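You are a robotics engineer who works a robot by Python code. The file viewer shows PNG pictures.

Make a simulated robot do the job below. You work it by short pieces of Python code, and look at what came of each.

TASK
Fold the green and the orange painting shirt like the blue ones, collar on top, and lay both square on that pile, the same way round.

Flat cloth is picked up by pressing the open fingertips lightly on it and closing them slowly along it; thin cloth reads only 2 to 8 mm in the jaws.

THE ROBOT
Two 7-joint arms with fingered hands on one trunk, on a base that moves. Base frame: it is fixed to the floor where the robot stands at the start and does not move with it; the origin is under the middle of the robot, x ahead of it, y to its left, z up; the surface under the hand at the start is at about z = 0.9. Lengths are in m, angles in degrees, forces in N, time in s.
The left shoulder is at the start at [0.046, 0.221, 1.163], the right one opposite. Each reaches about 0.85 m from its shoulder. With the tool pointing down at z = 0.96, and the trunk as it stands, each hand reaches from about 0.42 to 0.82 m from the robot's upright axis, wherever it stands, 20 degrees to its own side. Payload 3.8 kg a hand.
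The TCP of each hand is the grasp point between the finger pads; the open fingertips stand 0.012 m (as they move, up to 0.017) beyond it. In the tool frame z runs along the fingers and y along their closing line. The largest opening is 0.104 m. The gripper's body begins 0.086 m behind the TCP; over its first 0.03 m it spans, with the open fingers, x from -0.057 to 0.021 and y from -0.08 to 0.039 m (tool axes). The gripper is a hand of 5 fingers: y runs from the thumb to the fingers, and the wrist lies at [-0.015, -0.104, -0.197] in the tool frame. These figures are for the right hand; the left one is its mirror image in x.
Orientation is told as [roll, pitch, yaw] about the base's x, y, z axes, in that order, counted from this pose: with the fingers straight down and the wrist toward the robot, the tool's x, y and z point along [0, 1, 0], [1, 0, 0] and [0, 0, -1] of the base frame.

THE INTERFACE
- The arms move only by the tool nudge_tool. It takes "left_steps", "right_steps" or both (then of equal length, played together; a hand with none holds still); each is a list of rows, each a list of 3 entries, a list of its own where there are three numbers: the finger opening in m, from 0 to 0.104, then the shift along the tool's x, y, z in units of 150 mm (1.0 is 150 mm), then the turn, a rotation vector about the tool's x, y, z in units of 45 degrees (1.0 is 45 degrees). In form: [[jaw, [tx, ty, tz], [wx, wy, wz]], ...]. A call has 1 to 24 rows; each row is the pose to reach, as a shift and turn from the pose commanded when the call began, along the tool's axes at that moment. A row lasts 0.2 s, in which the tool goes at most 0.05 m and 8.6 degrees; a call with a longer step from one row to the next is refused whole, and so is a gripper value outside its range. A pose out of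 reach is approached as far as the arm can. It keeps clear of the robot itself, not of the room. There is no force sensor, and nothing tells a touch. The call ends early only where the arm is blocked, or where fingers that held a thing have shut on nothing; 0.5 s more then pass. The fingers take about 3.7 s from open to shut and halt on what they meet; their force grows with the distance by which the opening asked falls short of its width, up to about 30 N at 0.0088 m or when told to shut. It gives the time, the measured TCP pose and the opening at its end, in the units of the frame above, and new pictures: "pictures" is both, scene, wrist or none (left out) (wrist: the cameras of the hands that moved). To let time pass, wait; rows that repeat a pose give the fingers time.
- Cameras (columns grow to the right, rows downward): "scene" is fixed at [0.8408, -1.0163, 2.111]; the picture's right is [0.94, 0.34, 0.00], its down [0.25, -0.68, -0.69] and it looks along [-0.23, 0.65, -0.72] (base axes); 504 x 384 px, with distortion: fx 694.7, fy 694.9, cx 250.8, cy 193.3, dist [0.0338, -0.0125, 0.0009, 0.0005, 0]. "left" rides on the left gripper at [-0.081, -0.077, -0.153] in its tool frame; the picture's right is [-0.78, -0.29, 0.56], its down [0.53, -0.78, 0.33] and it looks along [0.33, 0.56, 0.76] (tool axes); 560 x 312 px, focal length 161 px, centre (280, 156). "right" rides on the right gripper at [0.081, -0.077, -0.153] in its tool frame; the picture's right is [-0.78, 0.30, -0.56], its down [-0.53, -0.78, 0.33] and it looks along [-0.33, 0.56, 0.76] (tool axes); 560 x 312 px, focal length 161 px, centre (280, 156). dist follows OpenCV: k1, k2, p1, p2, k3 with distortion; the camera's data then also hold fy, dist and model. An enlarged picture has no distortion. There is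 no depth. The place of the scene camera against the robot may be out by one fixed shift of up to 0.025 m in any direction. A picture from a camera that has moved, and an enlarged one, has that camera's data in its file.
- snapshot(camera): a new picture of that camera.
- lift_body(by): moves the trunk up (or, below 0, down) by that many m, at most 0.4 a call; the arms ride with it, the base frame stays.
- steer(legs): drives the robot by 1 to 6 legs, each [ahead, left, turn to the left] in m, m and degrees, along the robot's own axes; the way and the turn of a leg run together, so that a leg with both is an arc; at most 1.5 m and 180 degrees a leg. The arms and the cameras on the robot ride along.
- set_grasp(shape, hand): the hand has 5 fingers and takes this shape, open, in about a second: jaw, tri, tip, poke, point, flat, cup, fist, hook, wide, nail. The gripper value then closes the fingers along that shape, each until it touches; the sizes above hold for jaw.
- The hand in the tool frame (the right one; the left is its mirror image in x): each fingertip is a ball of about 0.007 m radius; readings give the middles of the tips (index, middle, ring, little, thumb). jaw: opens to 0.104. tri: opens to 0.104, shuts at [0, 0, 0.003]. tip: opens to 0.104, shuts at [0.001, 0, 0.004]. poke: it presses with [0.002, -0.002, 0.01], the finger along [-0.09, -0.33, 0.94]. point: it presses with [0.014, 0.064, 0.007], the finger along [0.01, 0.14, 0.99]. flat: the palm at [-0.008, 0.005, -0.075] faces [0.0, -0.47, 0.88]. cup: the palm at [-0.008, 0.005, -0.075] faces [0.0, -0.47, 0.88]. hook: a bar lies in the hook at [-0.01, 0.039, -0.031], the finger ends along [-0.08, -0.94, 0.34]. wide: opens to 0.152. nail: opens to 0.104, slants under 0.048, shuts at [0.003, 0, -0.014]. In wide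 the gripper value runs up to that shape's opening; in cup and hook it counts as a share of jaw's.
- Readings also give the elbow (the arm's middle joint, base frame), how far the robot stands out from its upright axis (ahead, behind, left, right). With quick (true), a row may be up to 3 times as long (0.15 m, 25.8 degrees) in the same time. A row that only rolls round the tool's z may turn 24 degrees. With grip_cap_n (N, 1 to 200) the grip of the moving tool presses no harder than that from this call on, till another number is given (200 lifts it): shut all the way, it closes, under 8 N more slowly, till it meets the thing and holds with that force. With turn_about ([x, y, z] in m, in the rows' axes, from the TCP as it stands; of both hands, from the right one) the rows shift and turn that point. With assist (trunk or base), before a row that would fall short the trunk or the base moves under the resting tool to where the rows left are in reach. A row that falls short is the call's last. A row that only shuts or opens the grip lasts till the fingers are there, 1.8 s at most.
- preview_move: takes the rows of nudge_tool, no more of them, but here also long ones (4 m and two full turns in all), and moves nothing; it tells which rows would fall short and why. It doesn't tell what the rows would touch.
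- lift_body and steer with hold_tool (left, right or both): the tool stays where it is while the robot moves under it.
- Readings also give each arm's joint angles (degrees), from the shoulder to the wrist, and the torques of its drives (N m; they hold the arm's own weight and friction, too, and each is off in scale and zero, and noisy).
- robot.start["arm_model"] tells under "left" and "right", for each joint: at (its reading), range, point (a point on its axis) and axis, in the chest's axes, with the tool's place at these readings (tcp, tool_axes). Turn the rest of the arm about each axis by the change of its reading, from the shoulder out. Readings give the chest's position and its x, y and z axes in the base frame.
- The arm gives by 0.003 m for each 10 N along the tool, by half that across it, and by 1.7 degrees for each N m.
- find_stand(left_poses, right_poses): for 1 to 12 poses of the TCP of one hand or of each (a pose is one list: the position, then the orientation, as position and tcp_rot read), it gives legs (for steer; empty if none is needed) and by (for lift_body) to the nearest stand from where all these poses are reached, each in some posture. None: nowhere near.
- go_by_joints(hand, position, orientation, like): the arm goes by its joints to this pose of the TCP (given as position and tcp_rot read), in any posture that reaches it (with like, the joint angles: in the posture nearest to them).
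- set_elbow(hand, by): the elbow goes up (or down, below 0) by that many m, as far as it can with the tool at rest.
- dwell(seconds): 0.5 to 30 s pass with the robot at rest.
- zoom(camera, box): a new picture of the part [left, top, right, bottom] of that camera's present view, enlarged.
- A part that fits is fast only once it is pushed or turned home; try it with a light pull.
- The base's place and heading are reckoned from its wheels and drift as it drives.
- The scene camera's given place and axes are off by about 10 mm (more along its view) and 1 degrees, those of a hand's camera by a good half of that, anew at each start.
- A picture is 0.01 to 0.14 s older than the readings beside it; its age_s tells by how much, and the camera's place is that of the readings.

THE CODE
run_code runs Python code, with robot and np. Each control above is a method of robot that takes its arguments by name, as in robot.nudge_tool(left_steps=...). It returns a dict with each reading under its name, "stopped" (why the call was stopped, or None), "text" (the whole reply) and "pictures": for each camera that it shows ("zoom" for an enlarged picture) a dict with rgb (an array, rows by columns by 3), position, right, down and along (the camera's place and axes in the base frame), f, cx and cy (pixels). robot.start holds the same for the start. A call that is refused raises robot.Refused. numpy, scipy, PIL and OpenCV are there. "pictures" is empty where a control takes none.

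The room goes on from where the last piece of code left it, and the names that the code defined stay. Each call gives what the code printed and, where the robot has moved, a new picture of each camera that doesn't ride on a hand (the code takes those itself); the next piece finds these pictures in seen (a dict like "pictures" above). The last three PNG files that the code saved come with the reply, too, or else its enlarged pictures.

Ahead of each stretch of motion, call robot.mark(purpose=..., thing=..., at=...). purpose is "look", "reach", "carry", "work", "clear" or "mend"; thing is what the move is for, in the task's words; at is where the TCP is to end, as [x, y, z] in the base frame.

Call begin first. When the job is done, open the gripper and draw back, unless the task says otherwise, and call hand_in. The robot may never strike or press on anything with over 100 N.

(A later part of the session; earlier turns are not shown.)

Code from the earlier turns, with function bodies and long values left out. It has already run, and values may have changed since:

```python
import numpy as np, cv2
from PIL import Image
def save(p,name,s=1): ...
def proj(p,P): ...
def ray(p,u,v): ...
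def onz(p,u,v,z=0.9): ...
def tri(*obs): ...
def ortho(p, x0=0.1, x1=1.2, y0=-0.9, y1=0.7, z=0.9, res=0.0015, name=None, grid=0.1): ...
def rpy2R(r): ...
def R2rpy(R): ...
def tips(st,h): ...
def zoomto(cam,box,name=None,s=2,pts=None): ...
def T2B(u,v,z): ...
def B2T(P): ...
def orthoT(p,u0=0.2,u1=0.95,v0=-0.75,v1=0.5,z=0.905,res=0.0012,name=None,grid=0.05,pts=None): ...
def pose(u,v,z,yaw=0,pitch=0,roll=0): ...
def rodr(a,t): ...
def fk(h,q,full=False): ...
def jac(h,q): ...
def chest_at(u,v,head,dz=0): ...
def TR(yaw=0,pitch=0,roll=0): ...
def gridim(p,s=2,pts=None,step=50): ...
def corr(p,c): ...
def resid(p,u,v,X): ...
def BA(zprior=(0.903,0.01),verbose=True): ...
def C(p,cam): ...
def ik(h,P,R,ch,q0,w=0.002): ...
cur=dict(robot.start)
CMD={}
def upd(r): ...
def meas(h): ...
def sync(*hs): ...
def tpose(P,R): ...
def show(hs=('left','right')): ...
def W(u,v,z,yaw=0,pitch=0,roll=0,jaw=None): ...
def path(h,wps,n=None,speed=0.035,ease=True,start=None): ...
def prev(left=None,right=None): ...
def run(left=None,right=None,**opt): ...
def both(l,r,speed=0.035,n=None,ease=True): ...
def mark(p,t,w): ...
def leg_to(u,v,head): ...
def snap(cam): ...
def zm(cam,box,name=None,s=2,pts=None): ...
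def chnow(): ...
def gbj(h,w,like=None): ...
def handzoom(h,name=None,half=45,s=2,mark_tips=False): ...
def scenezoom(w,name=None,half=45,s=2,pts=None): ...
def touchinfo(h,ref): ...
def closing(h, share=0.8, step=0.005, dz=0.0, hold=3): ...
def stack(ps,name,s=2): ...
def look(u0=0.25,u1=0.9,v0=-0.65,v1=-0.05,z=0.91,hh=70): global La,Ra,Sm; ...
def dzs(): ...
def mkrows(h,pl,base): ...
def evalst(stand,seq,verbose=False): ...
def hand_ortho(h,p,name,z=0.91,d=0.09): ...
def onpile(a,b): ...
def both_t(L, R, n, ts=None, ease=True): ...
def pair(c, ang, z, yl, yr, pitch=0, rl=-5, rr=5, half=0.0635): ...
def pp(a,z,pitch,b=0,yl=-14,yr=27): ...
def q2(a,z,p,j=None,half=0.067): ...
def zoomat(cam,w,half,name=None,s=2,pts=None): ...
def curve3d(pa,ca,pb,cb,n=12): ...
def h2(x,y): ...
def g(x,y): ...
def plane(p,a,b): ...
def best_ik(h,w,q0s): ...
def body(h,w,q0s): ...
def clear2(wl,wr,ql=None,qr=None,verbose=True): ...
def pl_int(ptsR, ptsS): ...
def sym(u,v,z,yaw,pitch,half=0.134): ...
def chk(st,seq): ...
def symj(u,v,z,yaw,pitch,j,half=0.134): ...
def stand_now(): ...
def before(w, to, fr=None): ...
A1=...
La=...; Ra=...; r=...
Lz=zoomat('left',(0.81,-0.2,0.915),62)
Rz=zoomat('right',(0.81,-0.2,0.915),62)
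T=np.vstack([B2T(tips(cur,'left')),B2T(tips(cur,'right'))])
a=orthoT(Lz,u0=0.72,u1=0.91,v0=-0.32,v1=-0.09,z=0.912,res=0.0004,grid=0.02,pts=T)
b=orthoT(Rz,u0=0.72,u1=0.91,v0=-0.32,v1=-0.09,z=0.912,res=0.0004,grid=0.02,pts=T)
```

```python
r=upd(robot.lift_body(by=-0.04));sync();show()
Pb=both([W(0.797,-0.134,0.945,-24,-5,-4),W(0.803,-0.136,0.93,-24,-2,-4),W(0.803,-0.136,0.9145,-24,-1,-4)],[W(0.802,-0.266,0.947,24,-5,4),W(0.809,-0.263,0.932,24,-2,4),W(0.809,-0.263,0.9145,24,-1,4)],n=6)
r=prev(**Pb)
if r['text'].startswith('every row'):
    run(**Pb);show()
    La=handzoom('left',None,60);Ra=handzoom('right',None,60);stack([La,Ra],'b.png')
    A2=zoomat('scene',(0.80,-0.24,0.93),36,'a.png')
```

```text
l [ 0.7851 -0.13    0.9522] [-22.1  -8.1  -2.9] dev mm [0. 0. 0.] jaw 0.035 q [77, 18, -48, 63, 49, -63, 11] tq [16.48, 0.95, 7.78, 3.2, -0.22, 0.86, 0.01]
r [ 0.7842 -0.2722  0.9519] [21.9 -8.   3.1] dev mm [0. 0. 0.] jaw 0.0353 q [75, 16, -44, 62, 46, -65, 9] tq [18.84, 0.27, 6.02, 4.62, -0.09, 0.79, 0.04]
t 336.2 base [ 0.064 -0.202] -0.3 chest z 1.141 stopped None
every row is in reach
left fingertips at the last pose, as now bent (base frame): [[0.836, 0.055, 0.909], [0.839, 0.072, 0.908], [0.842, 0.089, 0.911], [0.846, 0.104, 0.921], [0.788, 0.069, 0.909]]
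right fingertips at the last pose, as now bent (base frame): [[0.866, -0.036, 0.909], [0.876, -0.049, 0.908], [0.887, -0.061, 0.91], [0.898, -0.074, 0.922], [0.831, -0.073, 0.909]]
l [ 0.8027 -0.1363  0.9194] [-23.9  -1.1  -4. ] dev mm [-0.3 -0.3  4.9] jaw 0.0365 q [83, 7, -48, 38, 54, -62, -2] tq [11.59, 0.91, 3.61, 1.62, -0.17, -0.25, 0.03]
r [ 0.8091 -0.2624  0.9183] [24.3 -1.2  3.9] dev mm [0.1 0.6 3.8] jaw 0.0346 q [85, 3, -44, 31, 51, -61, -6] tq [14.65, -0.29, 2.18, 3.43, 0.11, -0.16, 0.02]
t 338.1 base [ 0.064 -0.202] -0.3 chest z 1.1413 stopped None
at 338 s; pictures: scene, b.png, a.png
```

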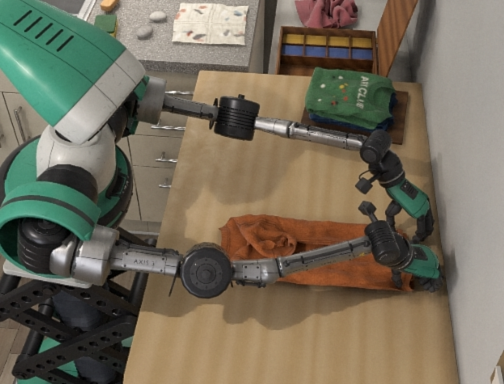

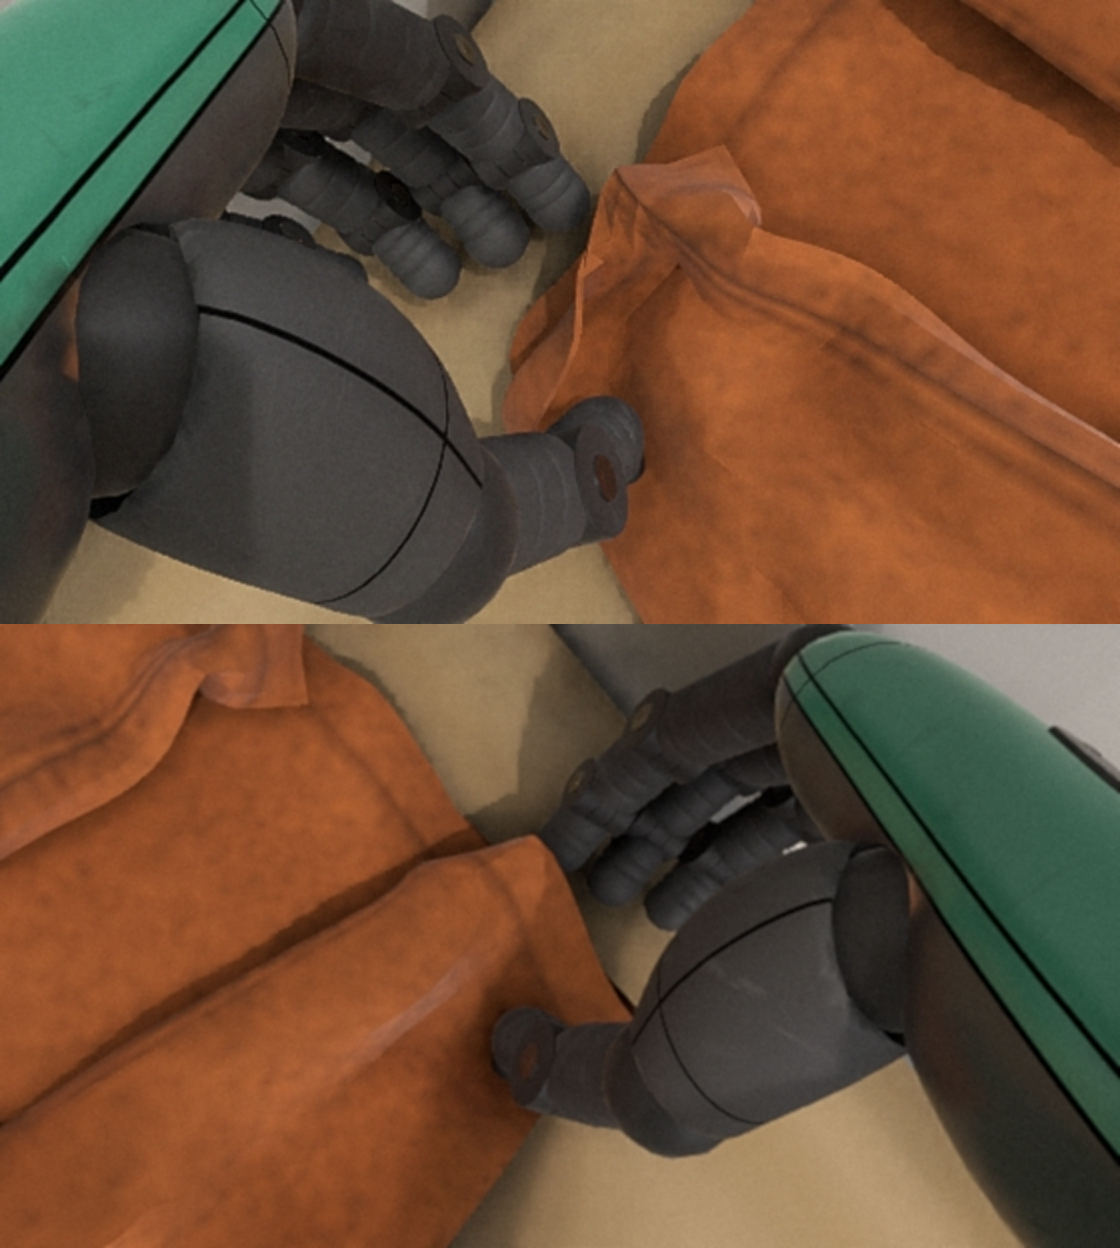

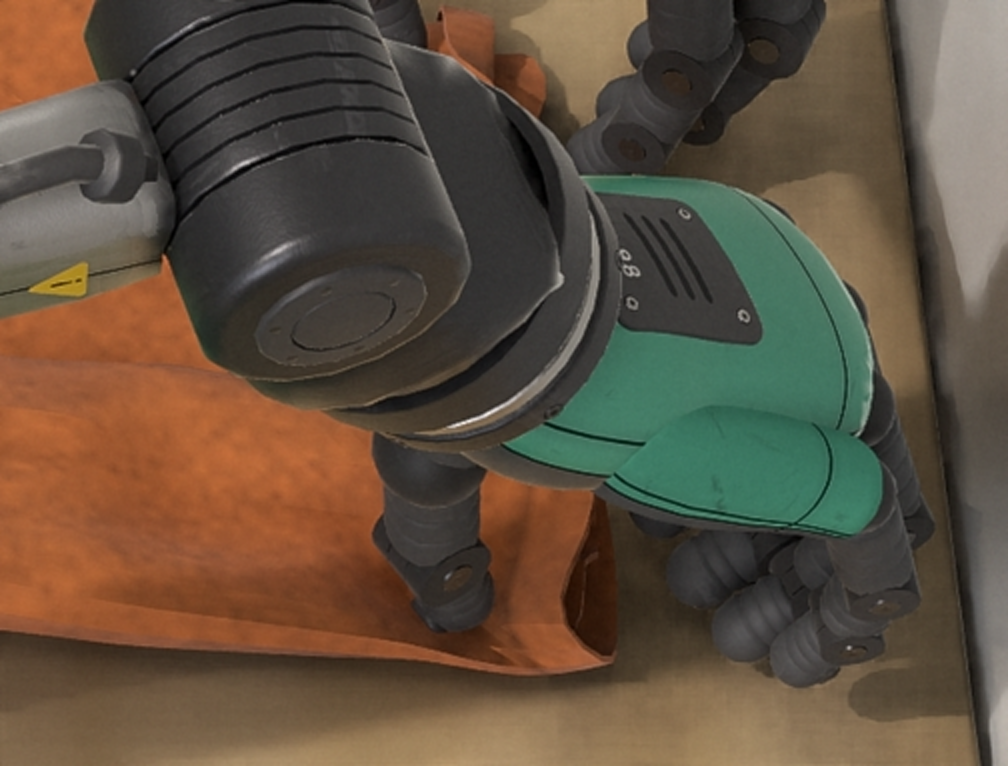

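```python
run(left=closing('left',-1.1,step=0.004),right=closing('right',-1.1,step=0.004),grip_cap_n=14);show()
wl=tpose(*CMD['left']);wr=tpose(*CMD['right']);print(wl.round(3),wr.round(3))
vl,vr=wl[1],wr[1]
def hp(u,z,p,du=0.003): return W(u-du,vl,z,-24,p,-4),W(u+du,vr,z,24,p,4)
mark('work','orange shirt',(0.455,-0.2,0.955))
seq=[(0.786,0.935,-3),(0.776,0.965,-6)]
run(**both_t([hp(*s)[0] for s in seq],[hp(*s)[1] for s in seq],4));show()
La=handzoom('left',None,80);Ra=handzoom('right',None,80);stack([La,Ra],'b.png')
```

```text
l [ 0.7881 -0.1306  0.9179] [-24.   -1.6  -4. ] dev mm [ 1.2 -1.8  3.4] jaw 0.0068 q [79, 12, -48, 50, 53, -64, 3] tq [12.27, 2.03, 4.75, 1.31, -0.41, -0.62, -0.1]
r [ 0.794  -0.2697  0.9159] [24.2 -1.4  4. ] dev mm [1.1 0.4 1.4] jaw 0.0084 q [79, 9, -44, 45, 50, -64, -1] tq [17.06, 0.4, 3.43, 3.76, -0.22, -0.11, -0.08]
t 341.0 base [ 0.064 -0.202] -0.3 chest z 1.141 stopped None
[  0.787  -0.129   0.914 -24.     -1.     -4.   ] [ 0.793 -0.27   0.914 24.    -1.     4.   ]
l [ 0.7734 -0.1286  0.9623] [-23.9  -5.8  -3.9] dev mm [ 0.4  0.2 -2.7] jaw 0.0038 q [77, 18, -46, 64, 51, -68, 9] tq [17.2, 0.98, 8.04, 3.18, -0.14, 0.68, -0.02]
r [ 0.7791 -0.2704  0.9631] [24.1 -5.9  3.9] dev mm [ 0.1 -0.2 -1.9] jaw 0.0046 q [77, 14, -43, 60, 49, -68, 5] tq [19.82, -0.46, 6.0, 4.92, 0.03, 0.65, -0.1]
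t 342.3 base [ 0.064 -0.202] -0.3 chest z 1.141 stopped None
at 342 s; pictures: scene, b.png
```

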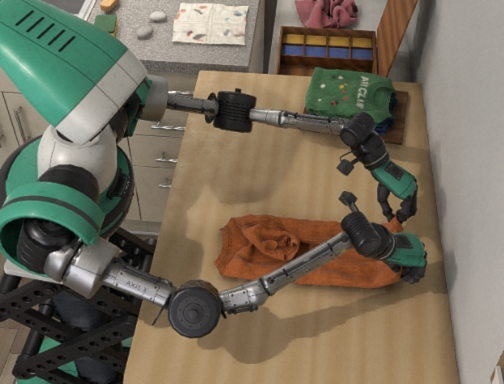

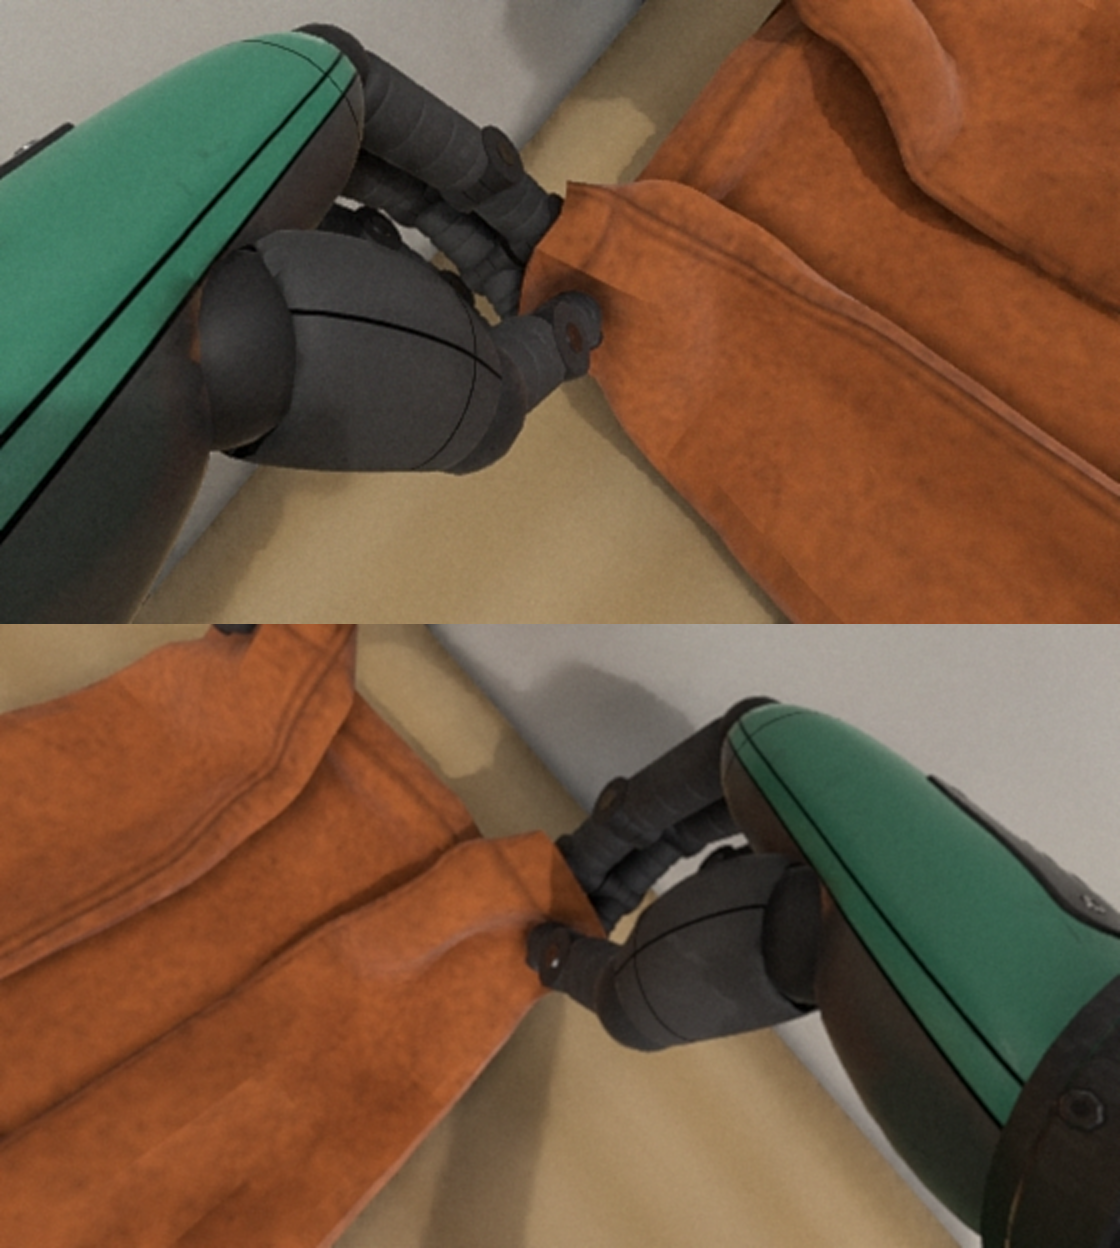

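```python
seq=[(0.745,1.012,-10),(0.685,1.05,-16)]
run(**both_t([hp(*s)[0] for s in seq],[hp(*s)[1] for s in seq],5));show()
La=snap('left');Ra=snap('right');stack([La,Ra],'b.png')
A2=zoomat('scene',(0.66,-0.22,0.97),60,'a.png')
```

```text
l [ 0.682  -0.129   1.0483] [-23.7 -16.   -3.8] dev mm [-0.  -0.2 -1.7] jaw 0.0038 q [71, 32, -42, 100, 49, -74, 25] tq [14.42, 1.84, 9.15, 1.77, -0.43, 0.75, 0.0]
r [ 0.6885 -0.27    1.0486] [ 23.8 -16.3   4. ] dev mm [ 0.5  0.1 -1.4] jaw 0.0046 q [69, 28, -38, 98, 47, -75, 22] tq [16.49, 0.43, 7.43, 3.03, -0.28, 0.73, -0.06]
t 344.0 base [ 0.064 -0.202] -0.3 chest z 1.1412 stopped None
at 344 s; pictures: scene, b.png, a.png
```

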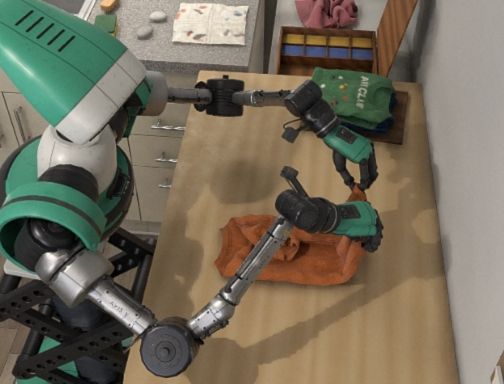

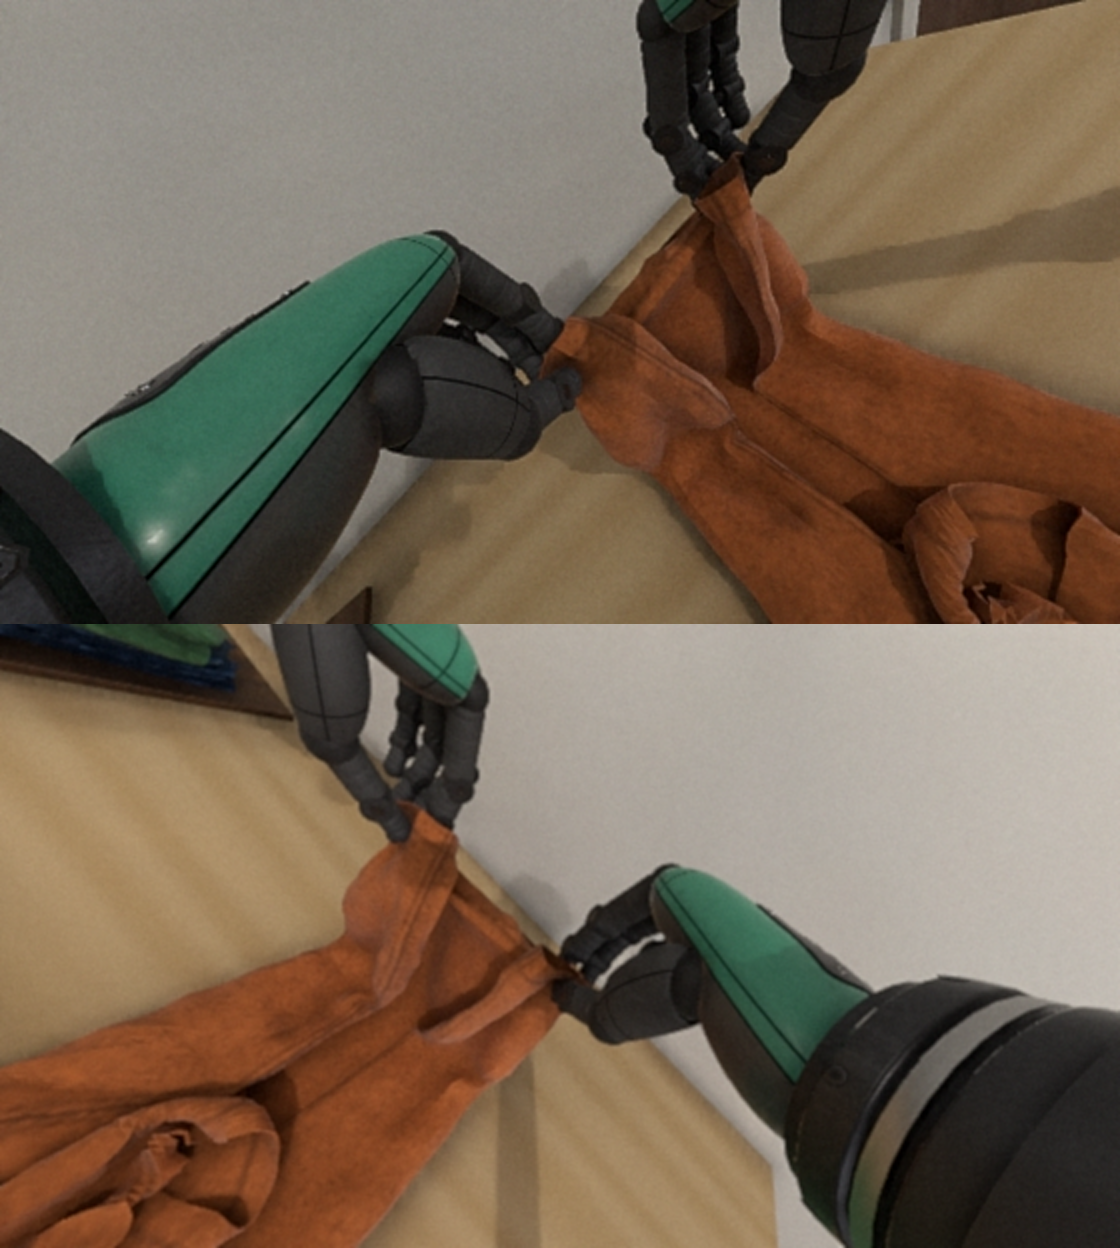

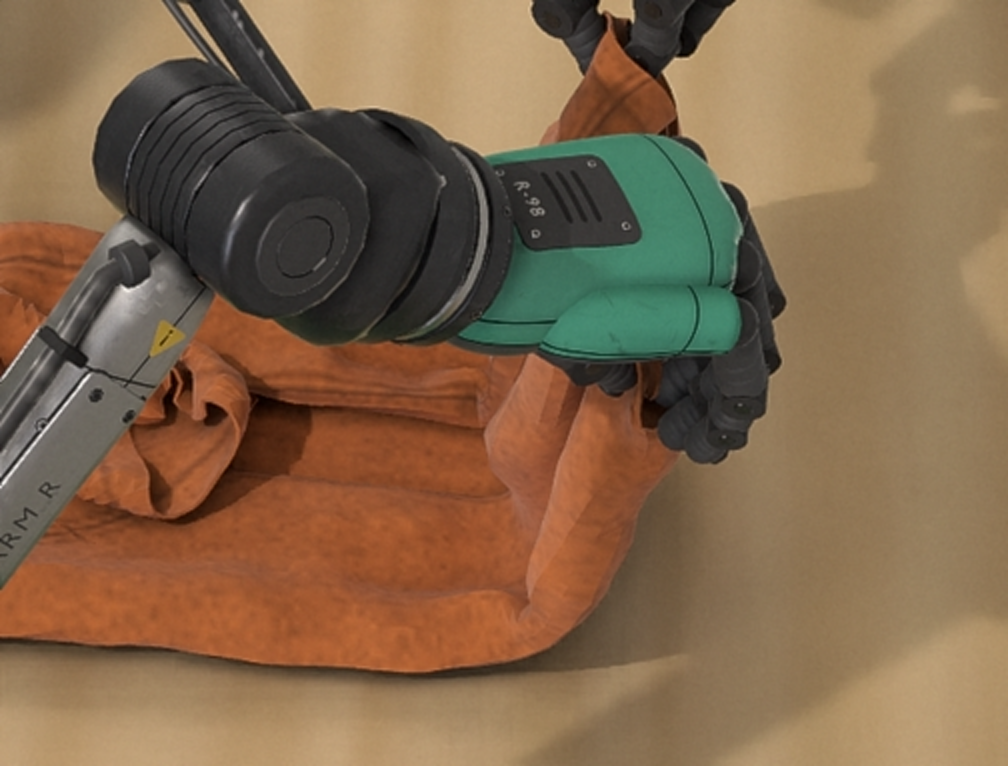

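```python
r=upd(robot.steer(legs=[leg_to(-0.075,-0.202,-0.3)]));sync();show()
vl=tpose(*CMD['left'])[1];vr=tpose(*CMD['right'])[1]
c=(vl+vr)/2;print(c);vl,vr=-0.2005+0.0705,-0.2005-0.0705
seq=[(0.505,1.025,-22),(0.473,0.985,-27),(0.462,0.962,-30)]
Pb=both_t([hp(*s)[0] for s in seq],[hp(*s)[1] for s in seq],7)
r=prev(**Pb)
if r['text'].startswith('every row'):
    run(**Pb);show();print(B2T(cur['left_elbow']).round(3),B2T(cur['right_elbow']).round(3))
    La=snap('left');Ra=snap('right');stack([La,Ra],'b.png')
    A2=zoomat('scene',(0.52,-0.21,0.93),60,'a.png')
    orthoT(A2,u0=0.35,u1=0.68,v0=-0.35,v1=-0.05,z=0.918,res=0.0005,grid=0.02,name='c.png')
```

```text
l [ 0.5438 -0.1287  1.047 ] [-23.8 -15.8  -3.9] dev mm [0. 0. 0.] jaw 0.0038 q [71, 32, -42, 100, 49, -74, 25] tq [14.01, 2.37, 9.28, 1.85, -0.46, 0.78, 0.03]
r [ 0.5501 -0.2703  1.0469] [ 23.9 -16.    4.1] dev mm [0. 0. 0.] jaw 0.0046 q [69, 28, -38, 98, 47, -76, 22] tq [16.3, 0.69, 7.22, 3.73, -0.29, 0.77, -0.01]
t 346.3 base [-0.075 -0.198] -0.2 chest z 1.141 stopped None
-0.1995216748822894
every row is in reach
left fingertips at the last pose, as now bent (base frame): [[0.486, -0.022, 0.963], [0.485, -0.004, 0.963], [0.485, 0.013, 0.961], [0.484, 0.03, 0.973], [0.474, -0.015, 0.96]]
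right fingertips at the last pose, as now bent (base frame): [[0.52, -0.137, 0.964], [0.53, -0.151, 0.963], [0.536, -0.168, 0.961], [0.544, -0.183, 0.973], [0.512, -0.15, 0.959]]
l [ 0.458  -0.1302  0.9623] [-24.2 -30.1  -3.9] dev mm [-1.  -0.2  0.3] jaw 0.0034 q [41, 47, -39, 128, 26, -54, 40] tq [9.74, 4.26, 8.88, 2.47, -0.61, 0.76, -0.01]
r [ 0.4644 -0.2708  0.9625] [ 24.1 -30.1   3.9] dev mm [-0.6  0.2  0.5] jaw 0.0046 q [39, 43, -35, 126, 27, -56, 34] tq [11.09, 3.26, 6.83, 4.39, -0.55, 0.87, 0.01]
t 348.3 base [-0.075 -0.198] -0.2 chest z 1.141 stopped None
[0.114 0.223 0.969] [ 0.11  -0.607  0.951]
at 348 s; pictures: scene, b.png, a.png, c.png
```

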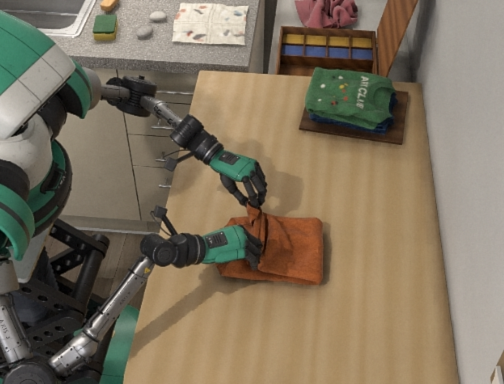

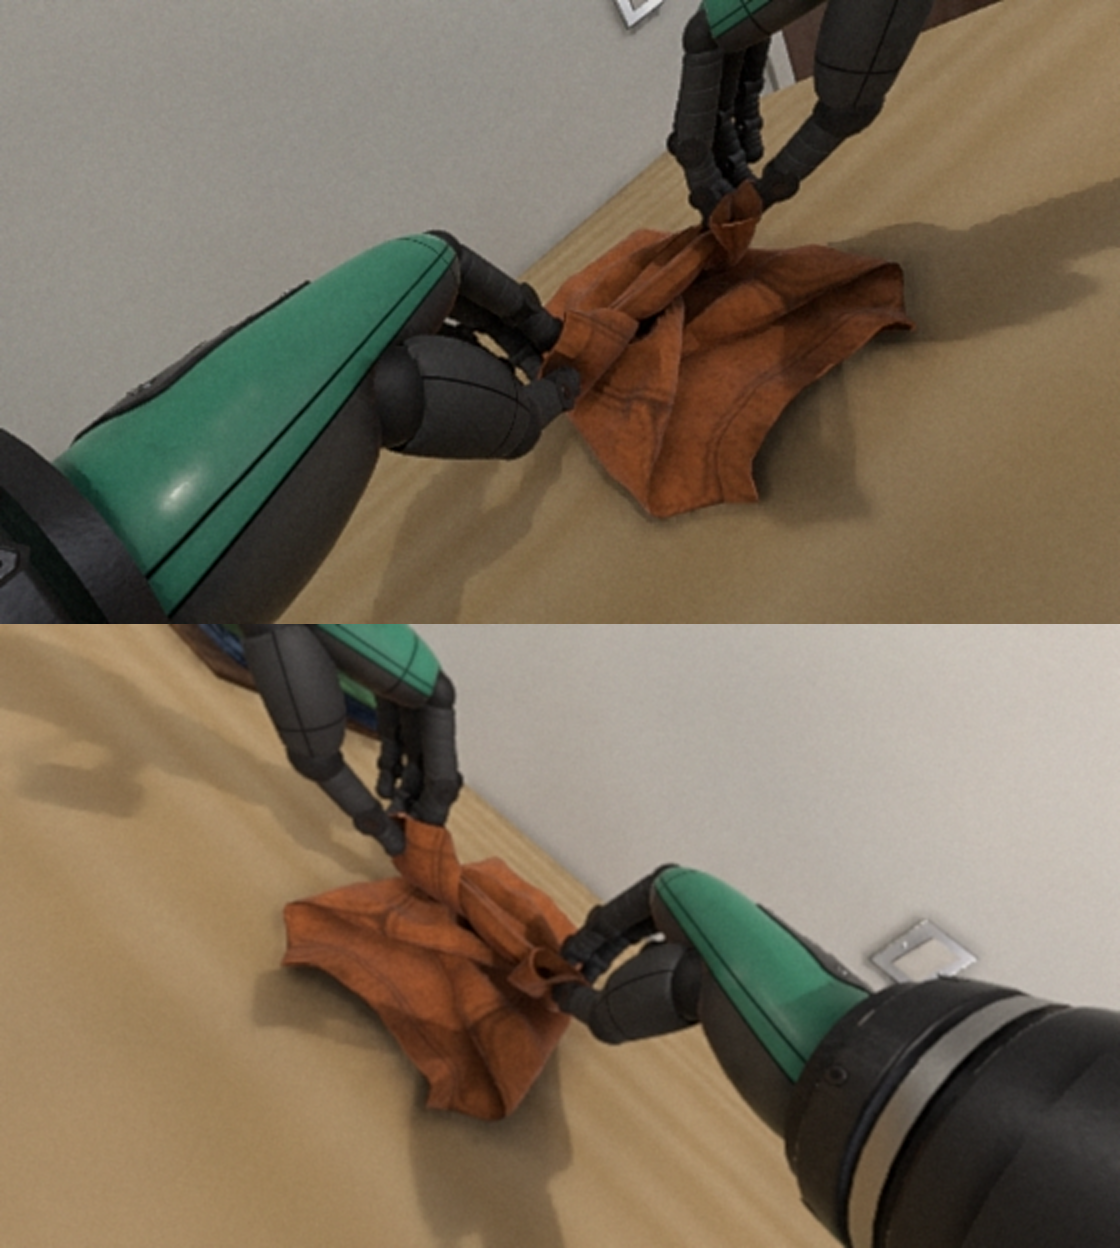

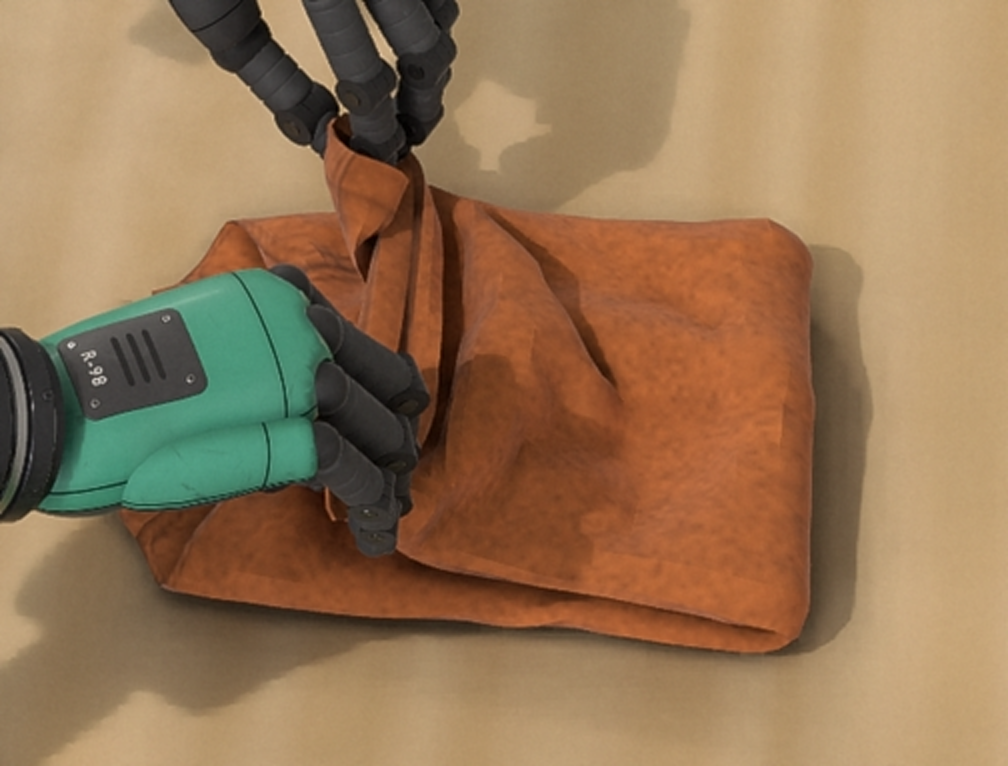

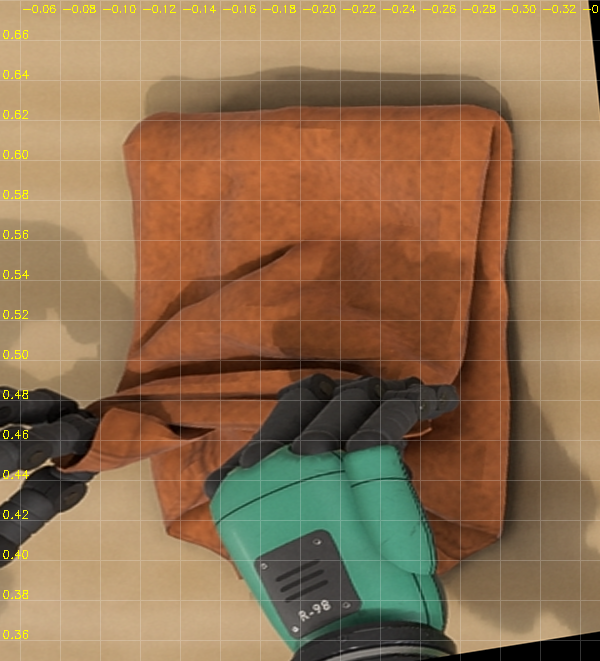

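```python
vl,vr=vl-0.003,vr-0.003
seq=[(0.445,0.952,-31),(0.427,0.94,-32)]
Pb=both_t([hp(*s)[0] for s in seq],[hp(*s)[1] for s in seq],4)
r=prev(**Pb)
if r['text'].startswith('every row'):
    run(**Pb);show();print(B2T(cur['left_elbow']).round(3),B2T(cur['right_elbow']).round(3))
    La=snap('left');Ra=snap('right');stack([La,Ra],'b.png')
    A2=zoomat('scene',(0.50,-0.21,0.93),60,'a.png')
    orthoT(A2,u0=0.35,u1=0.68,v0=-0.35,v1=-0.05,z=0.918,res=0.0005,grid=0.02,name='c.png')
```

```text
every row is in reach
left fingertips at the last pose, as now bent (base frame): [[0.452, -0.033, 0.943], [0.451, -0.015, 0.941], [0.452, 0.002, 0.939], [0.45, 0.018, 0.951], [0.441, -0.027, 0.938]]
right fingertips at the last pose, as now bent (base frame): [[0.487, -0.148, 0.943], [0.496, -0.163, 0.941], [0.503, -0.179, 0.94], [0.511, -0.194, 0.951], [0.481, -0.161, 0.937]]
l [ 0.4236 -0.1335  0.9407] [-24.1 -31.9  -4.3] dev mm [-0.4 -0.5  0.7] jaw 0.0034 q [32, 50, -38, 134, 18, -51, 45] tq [8.24, 5.4, 8.33, 3.03, -0.64, 0.82, -0.01]
r [ 0.4298 -0.2736  0.9403] [ 24.2 -31.9   3.9] dev mm [-0.2  0.4  0.3] jaw 0.0046 q [29, 46, -33, 133, 20, -52, 38] tq [9.81, 3.95, 6.44, 4.26, -0.4, 0.67, -0.02]
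t 349.8 base [-0.075 -0.198] -0.2 chest z 1.141 stopped None
[0.083 0.233 0.959] [ 0.072 -0.621  0.943]
at 351 s; pictures: scene, b.png, a.png, c.png
```

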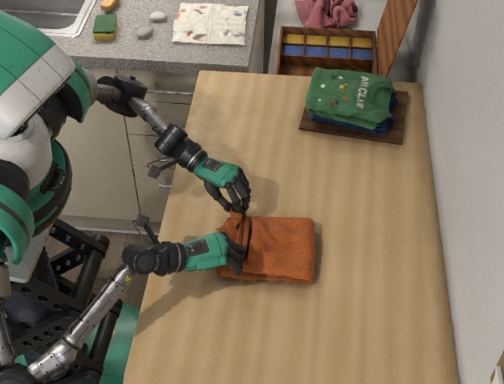

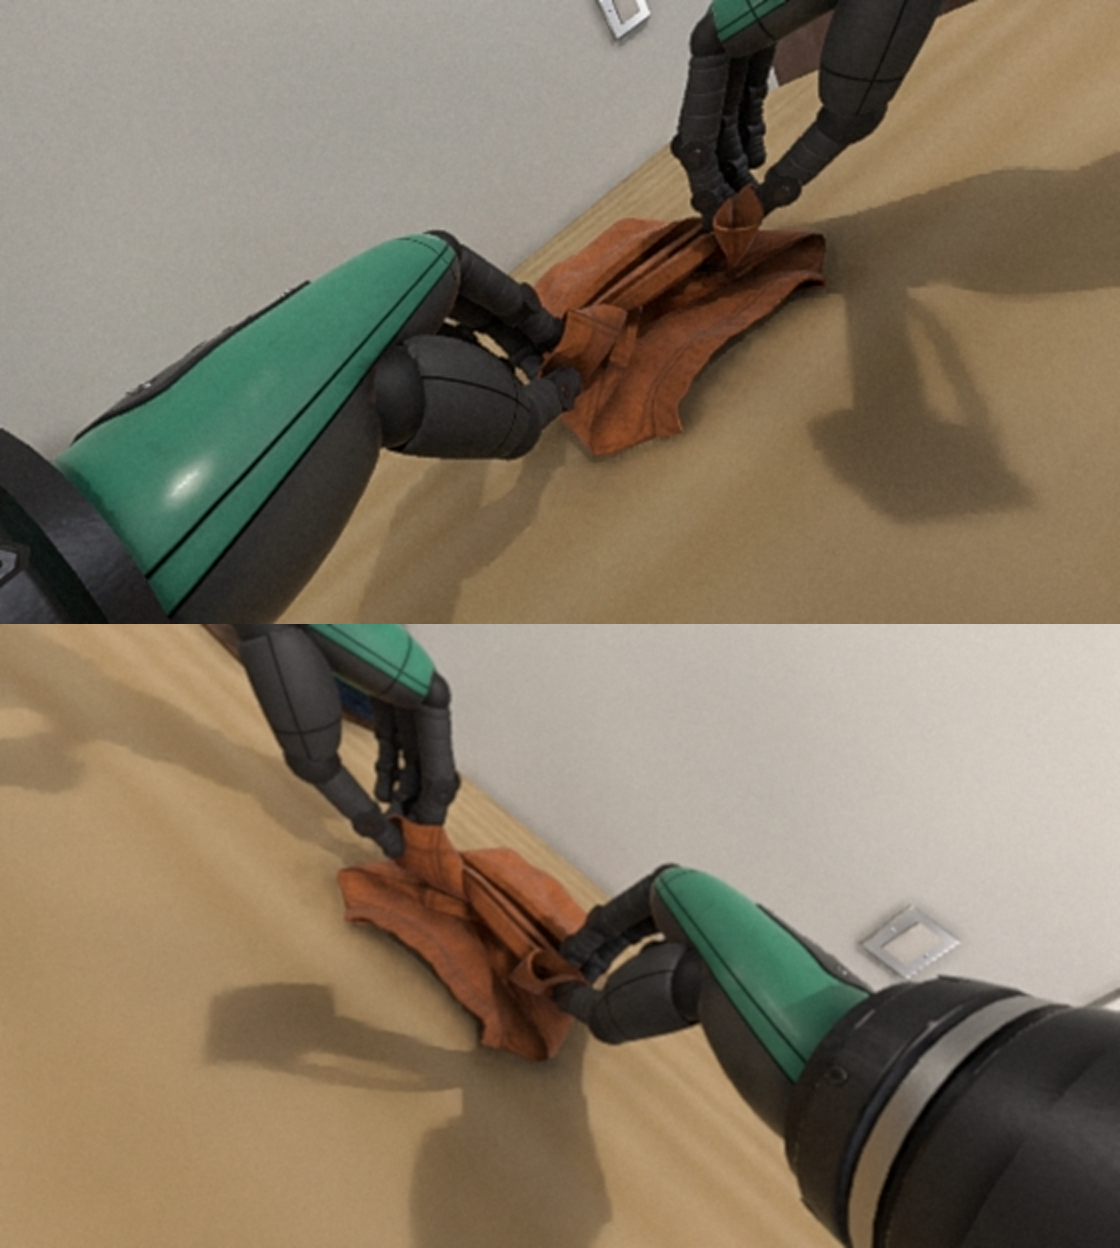

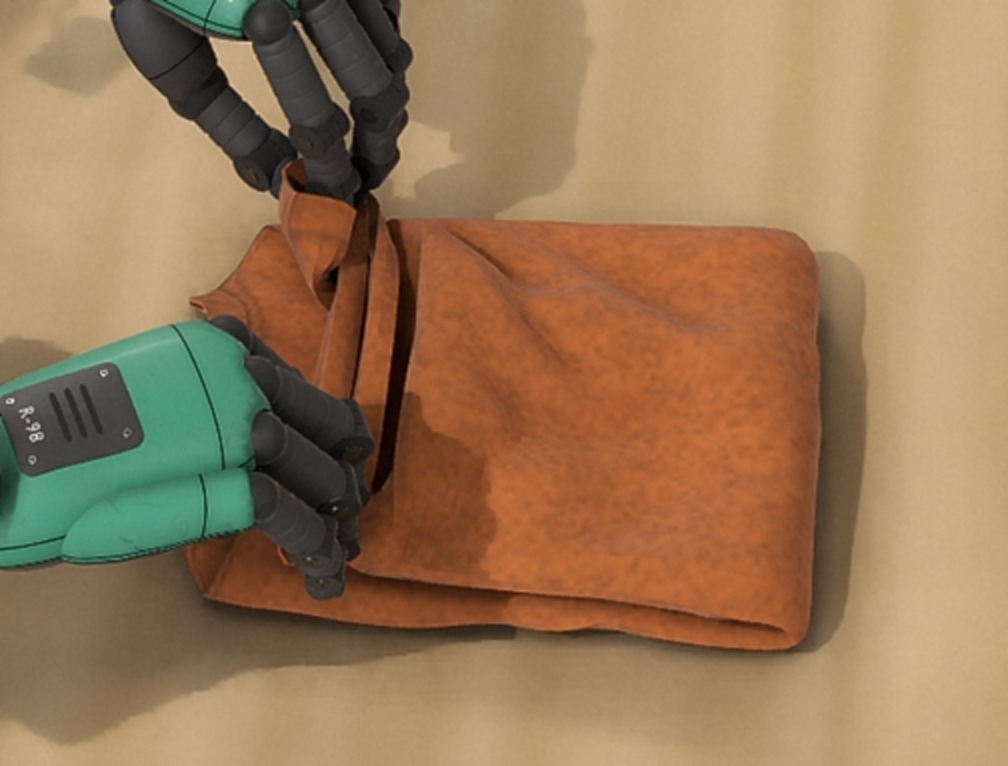

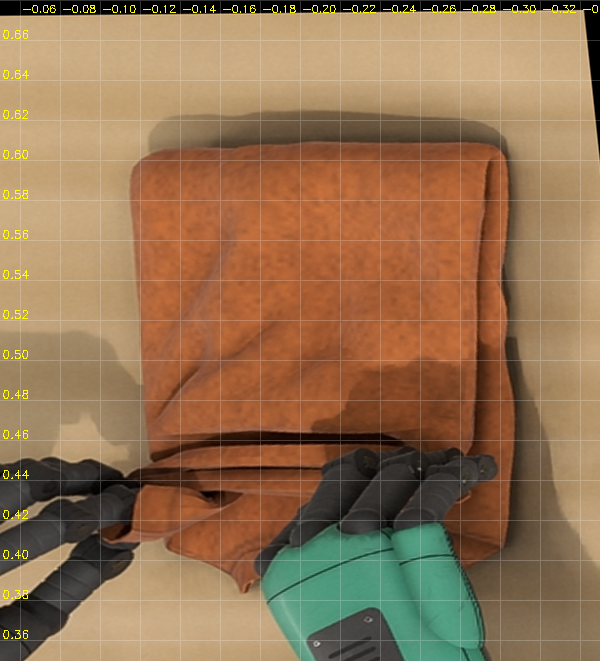

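```python
def hpj(u,z,p,j):
    a,b=hp(u,z,p);a[6]=b[6]=j;return a,b
mark('clear','orange shirt',(0.40,-0.203,0.98))
seq=[(0.418,0.942,-26,0.02),(0.409,0.94,-19,0.02),(0.40,0.938,-12,0.02),(0.393,0.94,-6,0.02),(0.392,0.962,-4,0.025),(0.405,0.988,-4,0.03)]
Pb=dict(left=[hpj(*s)[0] for s in seq],right=[hpj(*s)[1] for s in seq])
r=prev(**Pb)
if r['text'].startswith('every row'):
    run(**Pb);show()
    La=snap('left');Ra=snap('right');stack([La,Ra],'b.png')
    A2=zoomat('scene',(0.50,-0.21,0.93),60,'a.png')
```

```text
every row is in reach
left fingertips at the last pose, as now bent (base frame): [[0.431, -0.038, 0.985], [0.43, -0.021, 0.986], [0.43, -0.003, 0.986], [0.433, 0.012, 0.998], [0.418, -0.032, 0.987]]
right fingertips at the last pose, as now bent (base frame): [[0.466, -0.154, 0.986], [0.475, -0.168, 0.985], [0.481, -0.185, 0.986], [0.493, -0.197, 0.998], [0.458, -0.167, 0.987]]
l [ 0.4016 -0.1332  0.9878] [-24.2  -3.7  -4. ] dev mm [-0.4 -0.2 -0.2] jaw 0.0296 q [59, 39, -40, 126, 50, -90, 38] tq [10.91, 2.76, 8.75, 1.6, -0.68, 0.62, 0.08]
r [ 0.4076 -0.274   0.9879] [23.9 -4.   3.9] dev mm [-0.4  0.  -0.1] jaw 0.03 q [56, 36, -36, 124, 48, -92, 34] tq [12.2, 1.72, 6.73, 3.18, -0.5, 0.71, -0.07]
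t 352.7 base [-0.075 -0.198] -0.2 chest z 1.1407 stopped None
at 353 s; pictures: scene, b.png, a.png
```

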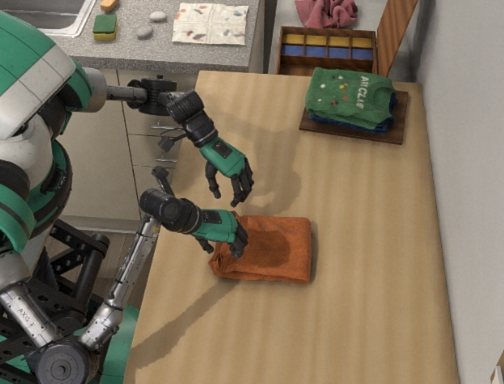

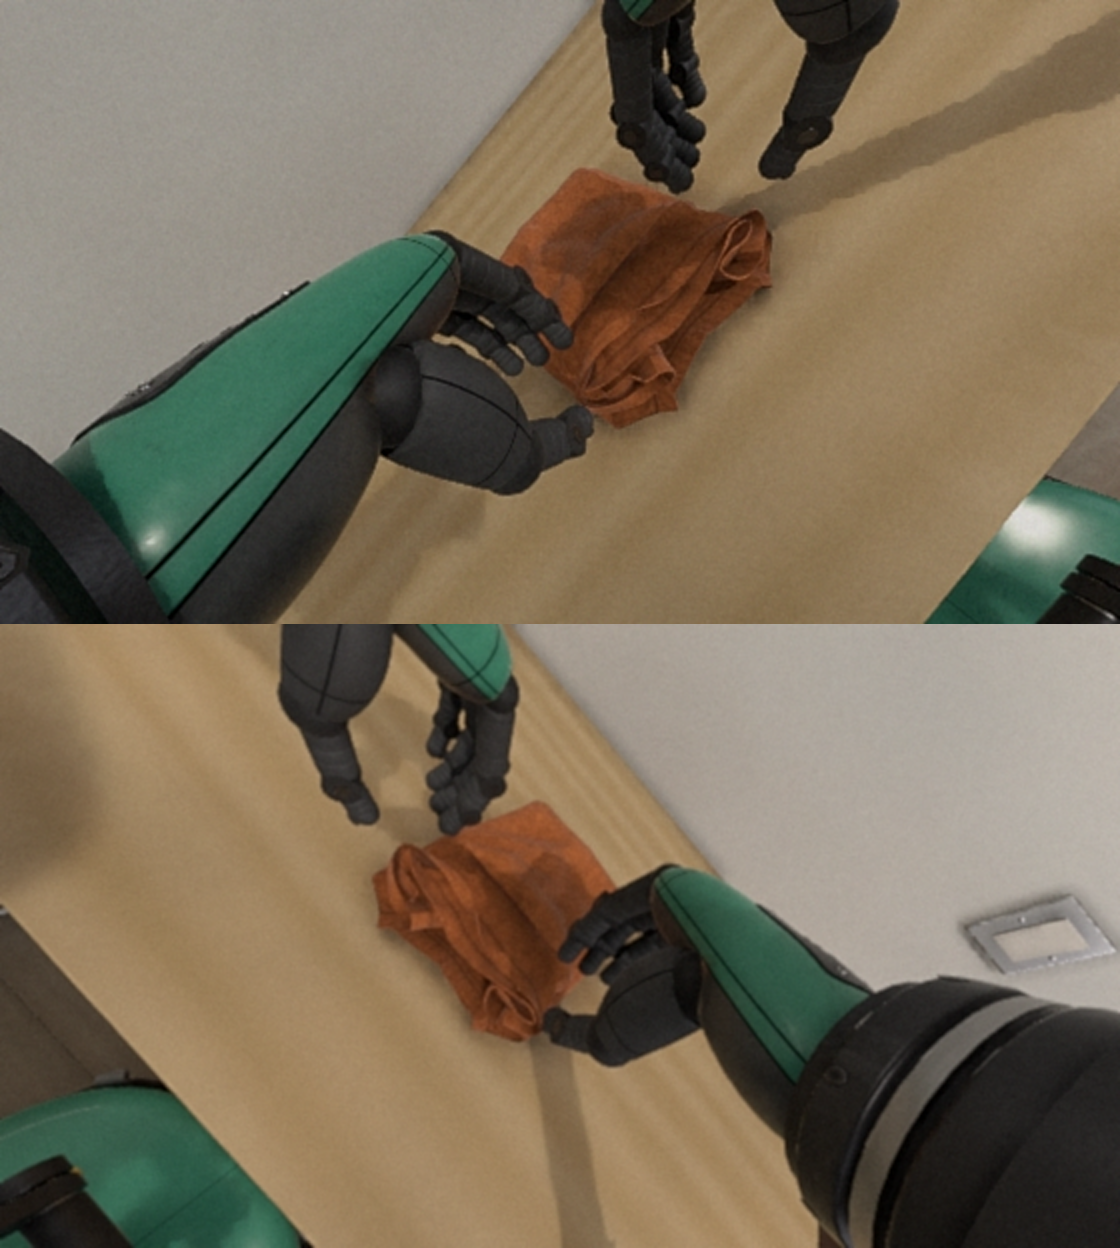

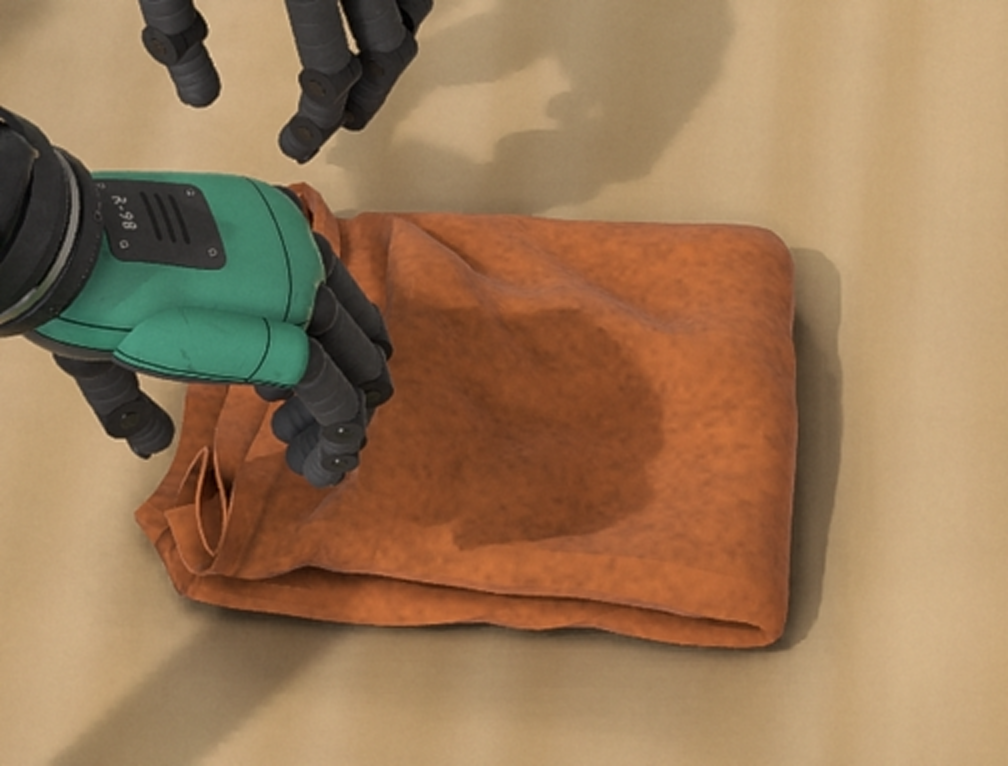

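```python
mark('reach','orange shirt',(0.585,-0.203,0.92))
Pb=both([W(0.50,-0.138,0.99,-24,0,-4,0.036),W(0.575,-0.142,0.972,-24,3,-4,0.04)],[W(0.505,-0.268,0.99,24,0,4,0.036),W(0.578,-0.264,0.972,24,3,4,0.04)],n=7)
r=prev(**Pb)
if r['text'].startswith('every row'):
    run(**Pb);show()
    Lz=zoomat('left',(0.57,-0.2,0.92),85);Rz=zoomat('right',(0.57,-0.2,0.92),85);stack([Lz,Rz],'b.png')
    T=np.vstack([B2T(tips(cur,'left')),B2T(tips(cur,'right'))])
    a=orthoT(Lz,u0=0.48,u1=0.66,v0=-0.32,v1=-0.09,z=0.92,res=0.0004,grid=0.02,pts=T);b=orthoT(Rz,u0=0.48,u1=0.66,v0=-0.32,v1=-0.09,z=0.92,res=0.0004,grid=0.02,pts=T);Image.fromarray(np.hstack([a,b])).save('c.png')
    A2=zoomat('scene',(0.48,-0.21,0.93),60,'a.png')
```

```text
every row is in reach
left fingertips at the last pose, as now bent (base frame): [[0.612, -0.007, 0.968], [0.615, 0.01, 0.967], [0.619, 0.027, 0.969], [0.624, 0.042, 0.98], [0.569, 0.007, 0.971]]
right fingertips at the last pose, as now bent (base frame): [[0.637, -0.097, 0.968], [0.648, -0.109, 0.967], [0.658, -0.122, 0.97], [0.67, -0.133, 0.98], [0.607, -0.128, 0.971]]
l [ 0.5742 -0.142   0.9726] [-24.1   3.1  -3.9] dev mm [-0.8  0.   0.6] jaw 0.0399 q [76, 19, -46, 74, 51, -82, 16] tq [16.46, 1.0, 8.25, 2.95, -0.21, 0.54, 0.02]
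r [ 0.5771 -0.2638  0.9733] [24.   2.9  4.2] dev mm [-0.9  0.2  1.3] jaw 0.0395 q [75, 17, -42, 73, 48, -83, 13] tq [17.75, 0.5, 6.19, 4.64, -0.2, 0.68, 0.04]
t 354.7 base [-0.075 -0.198] -0.2 chest z 1.1407 stopped None
at 355 s; pictures: scene, b.png, c.png, a.png
```

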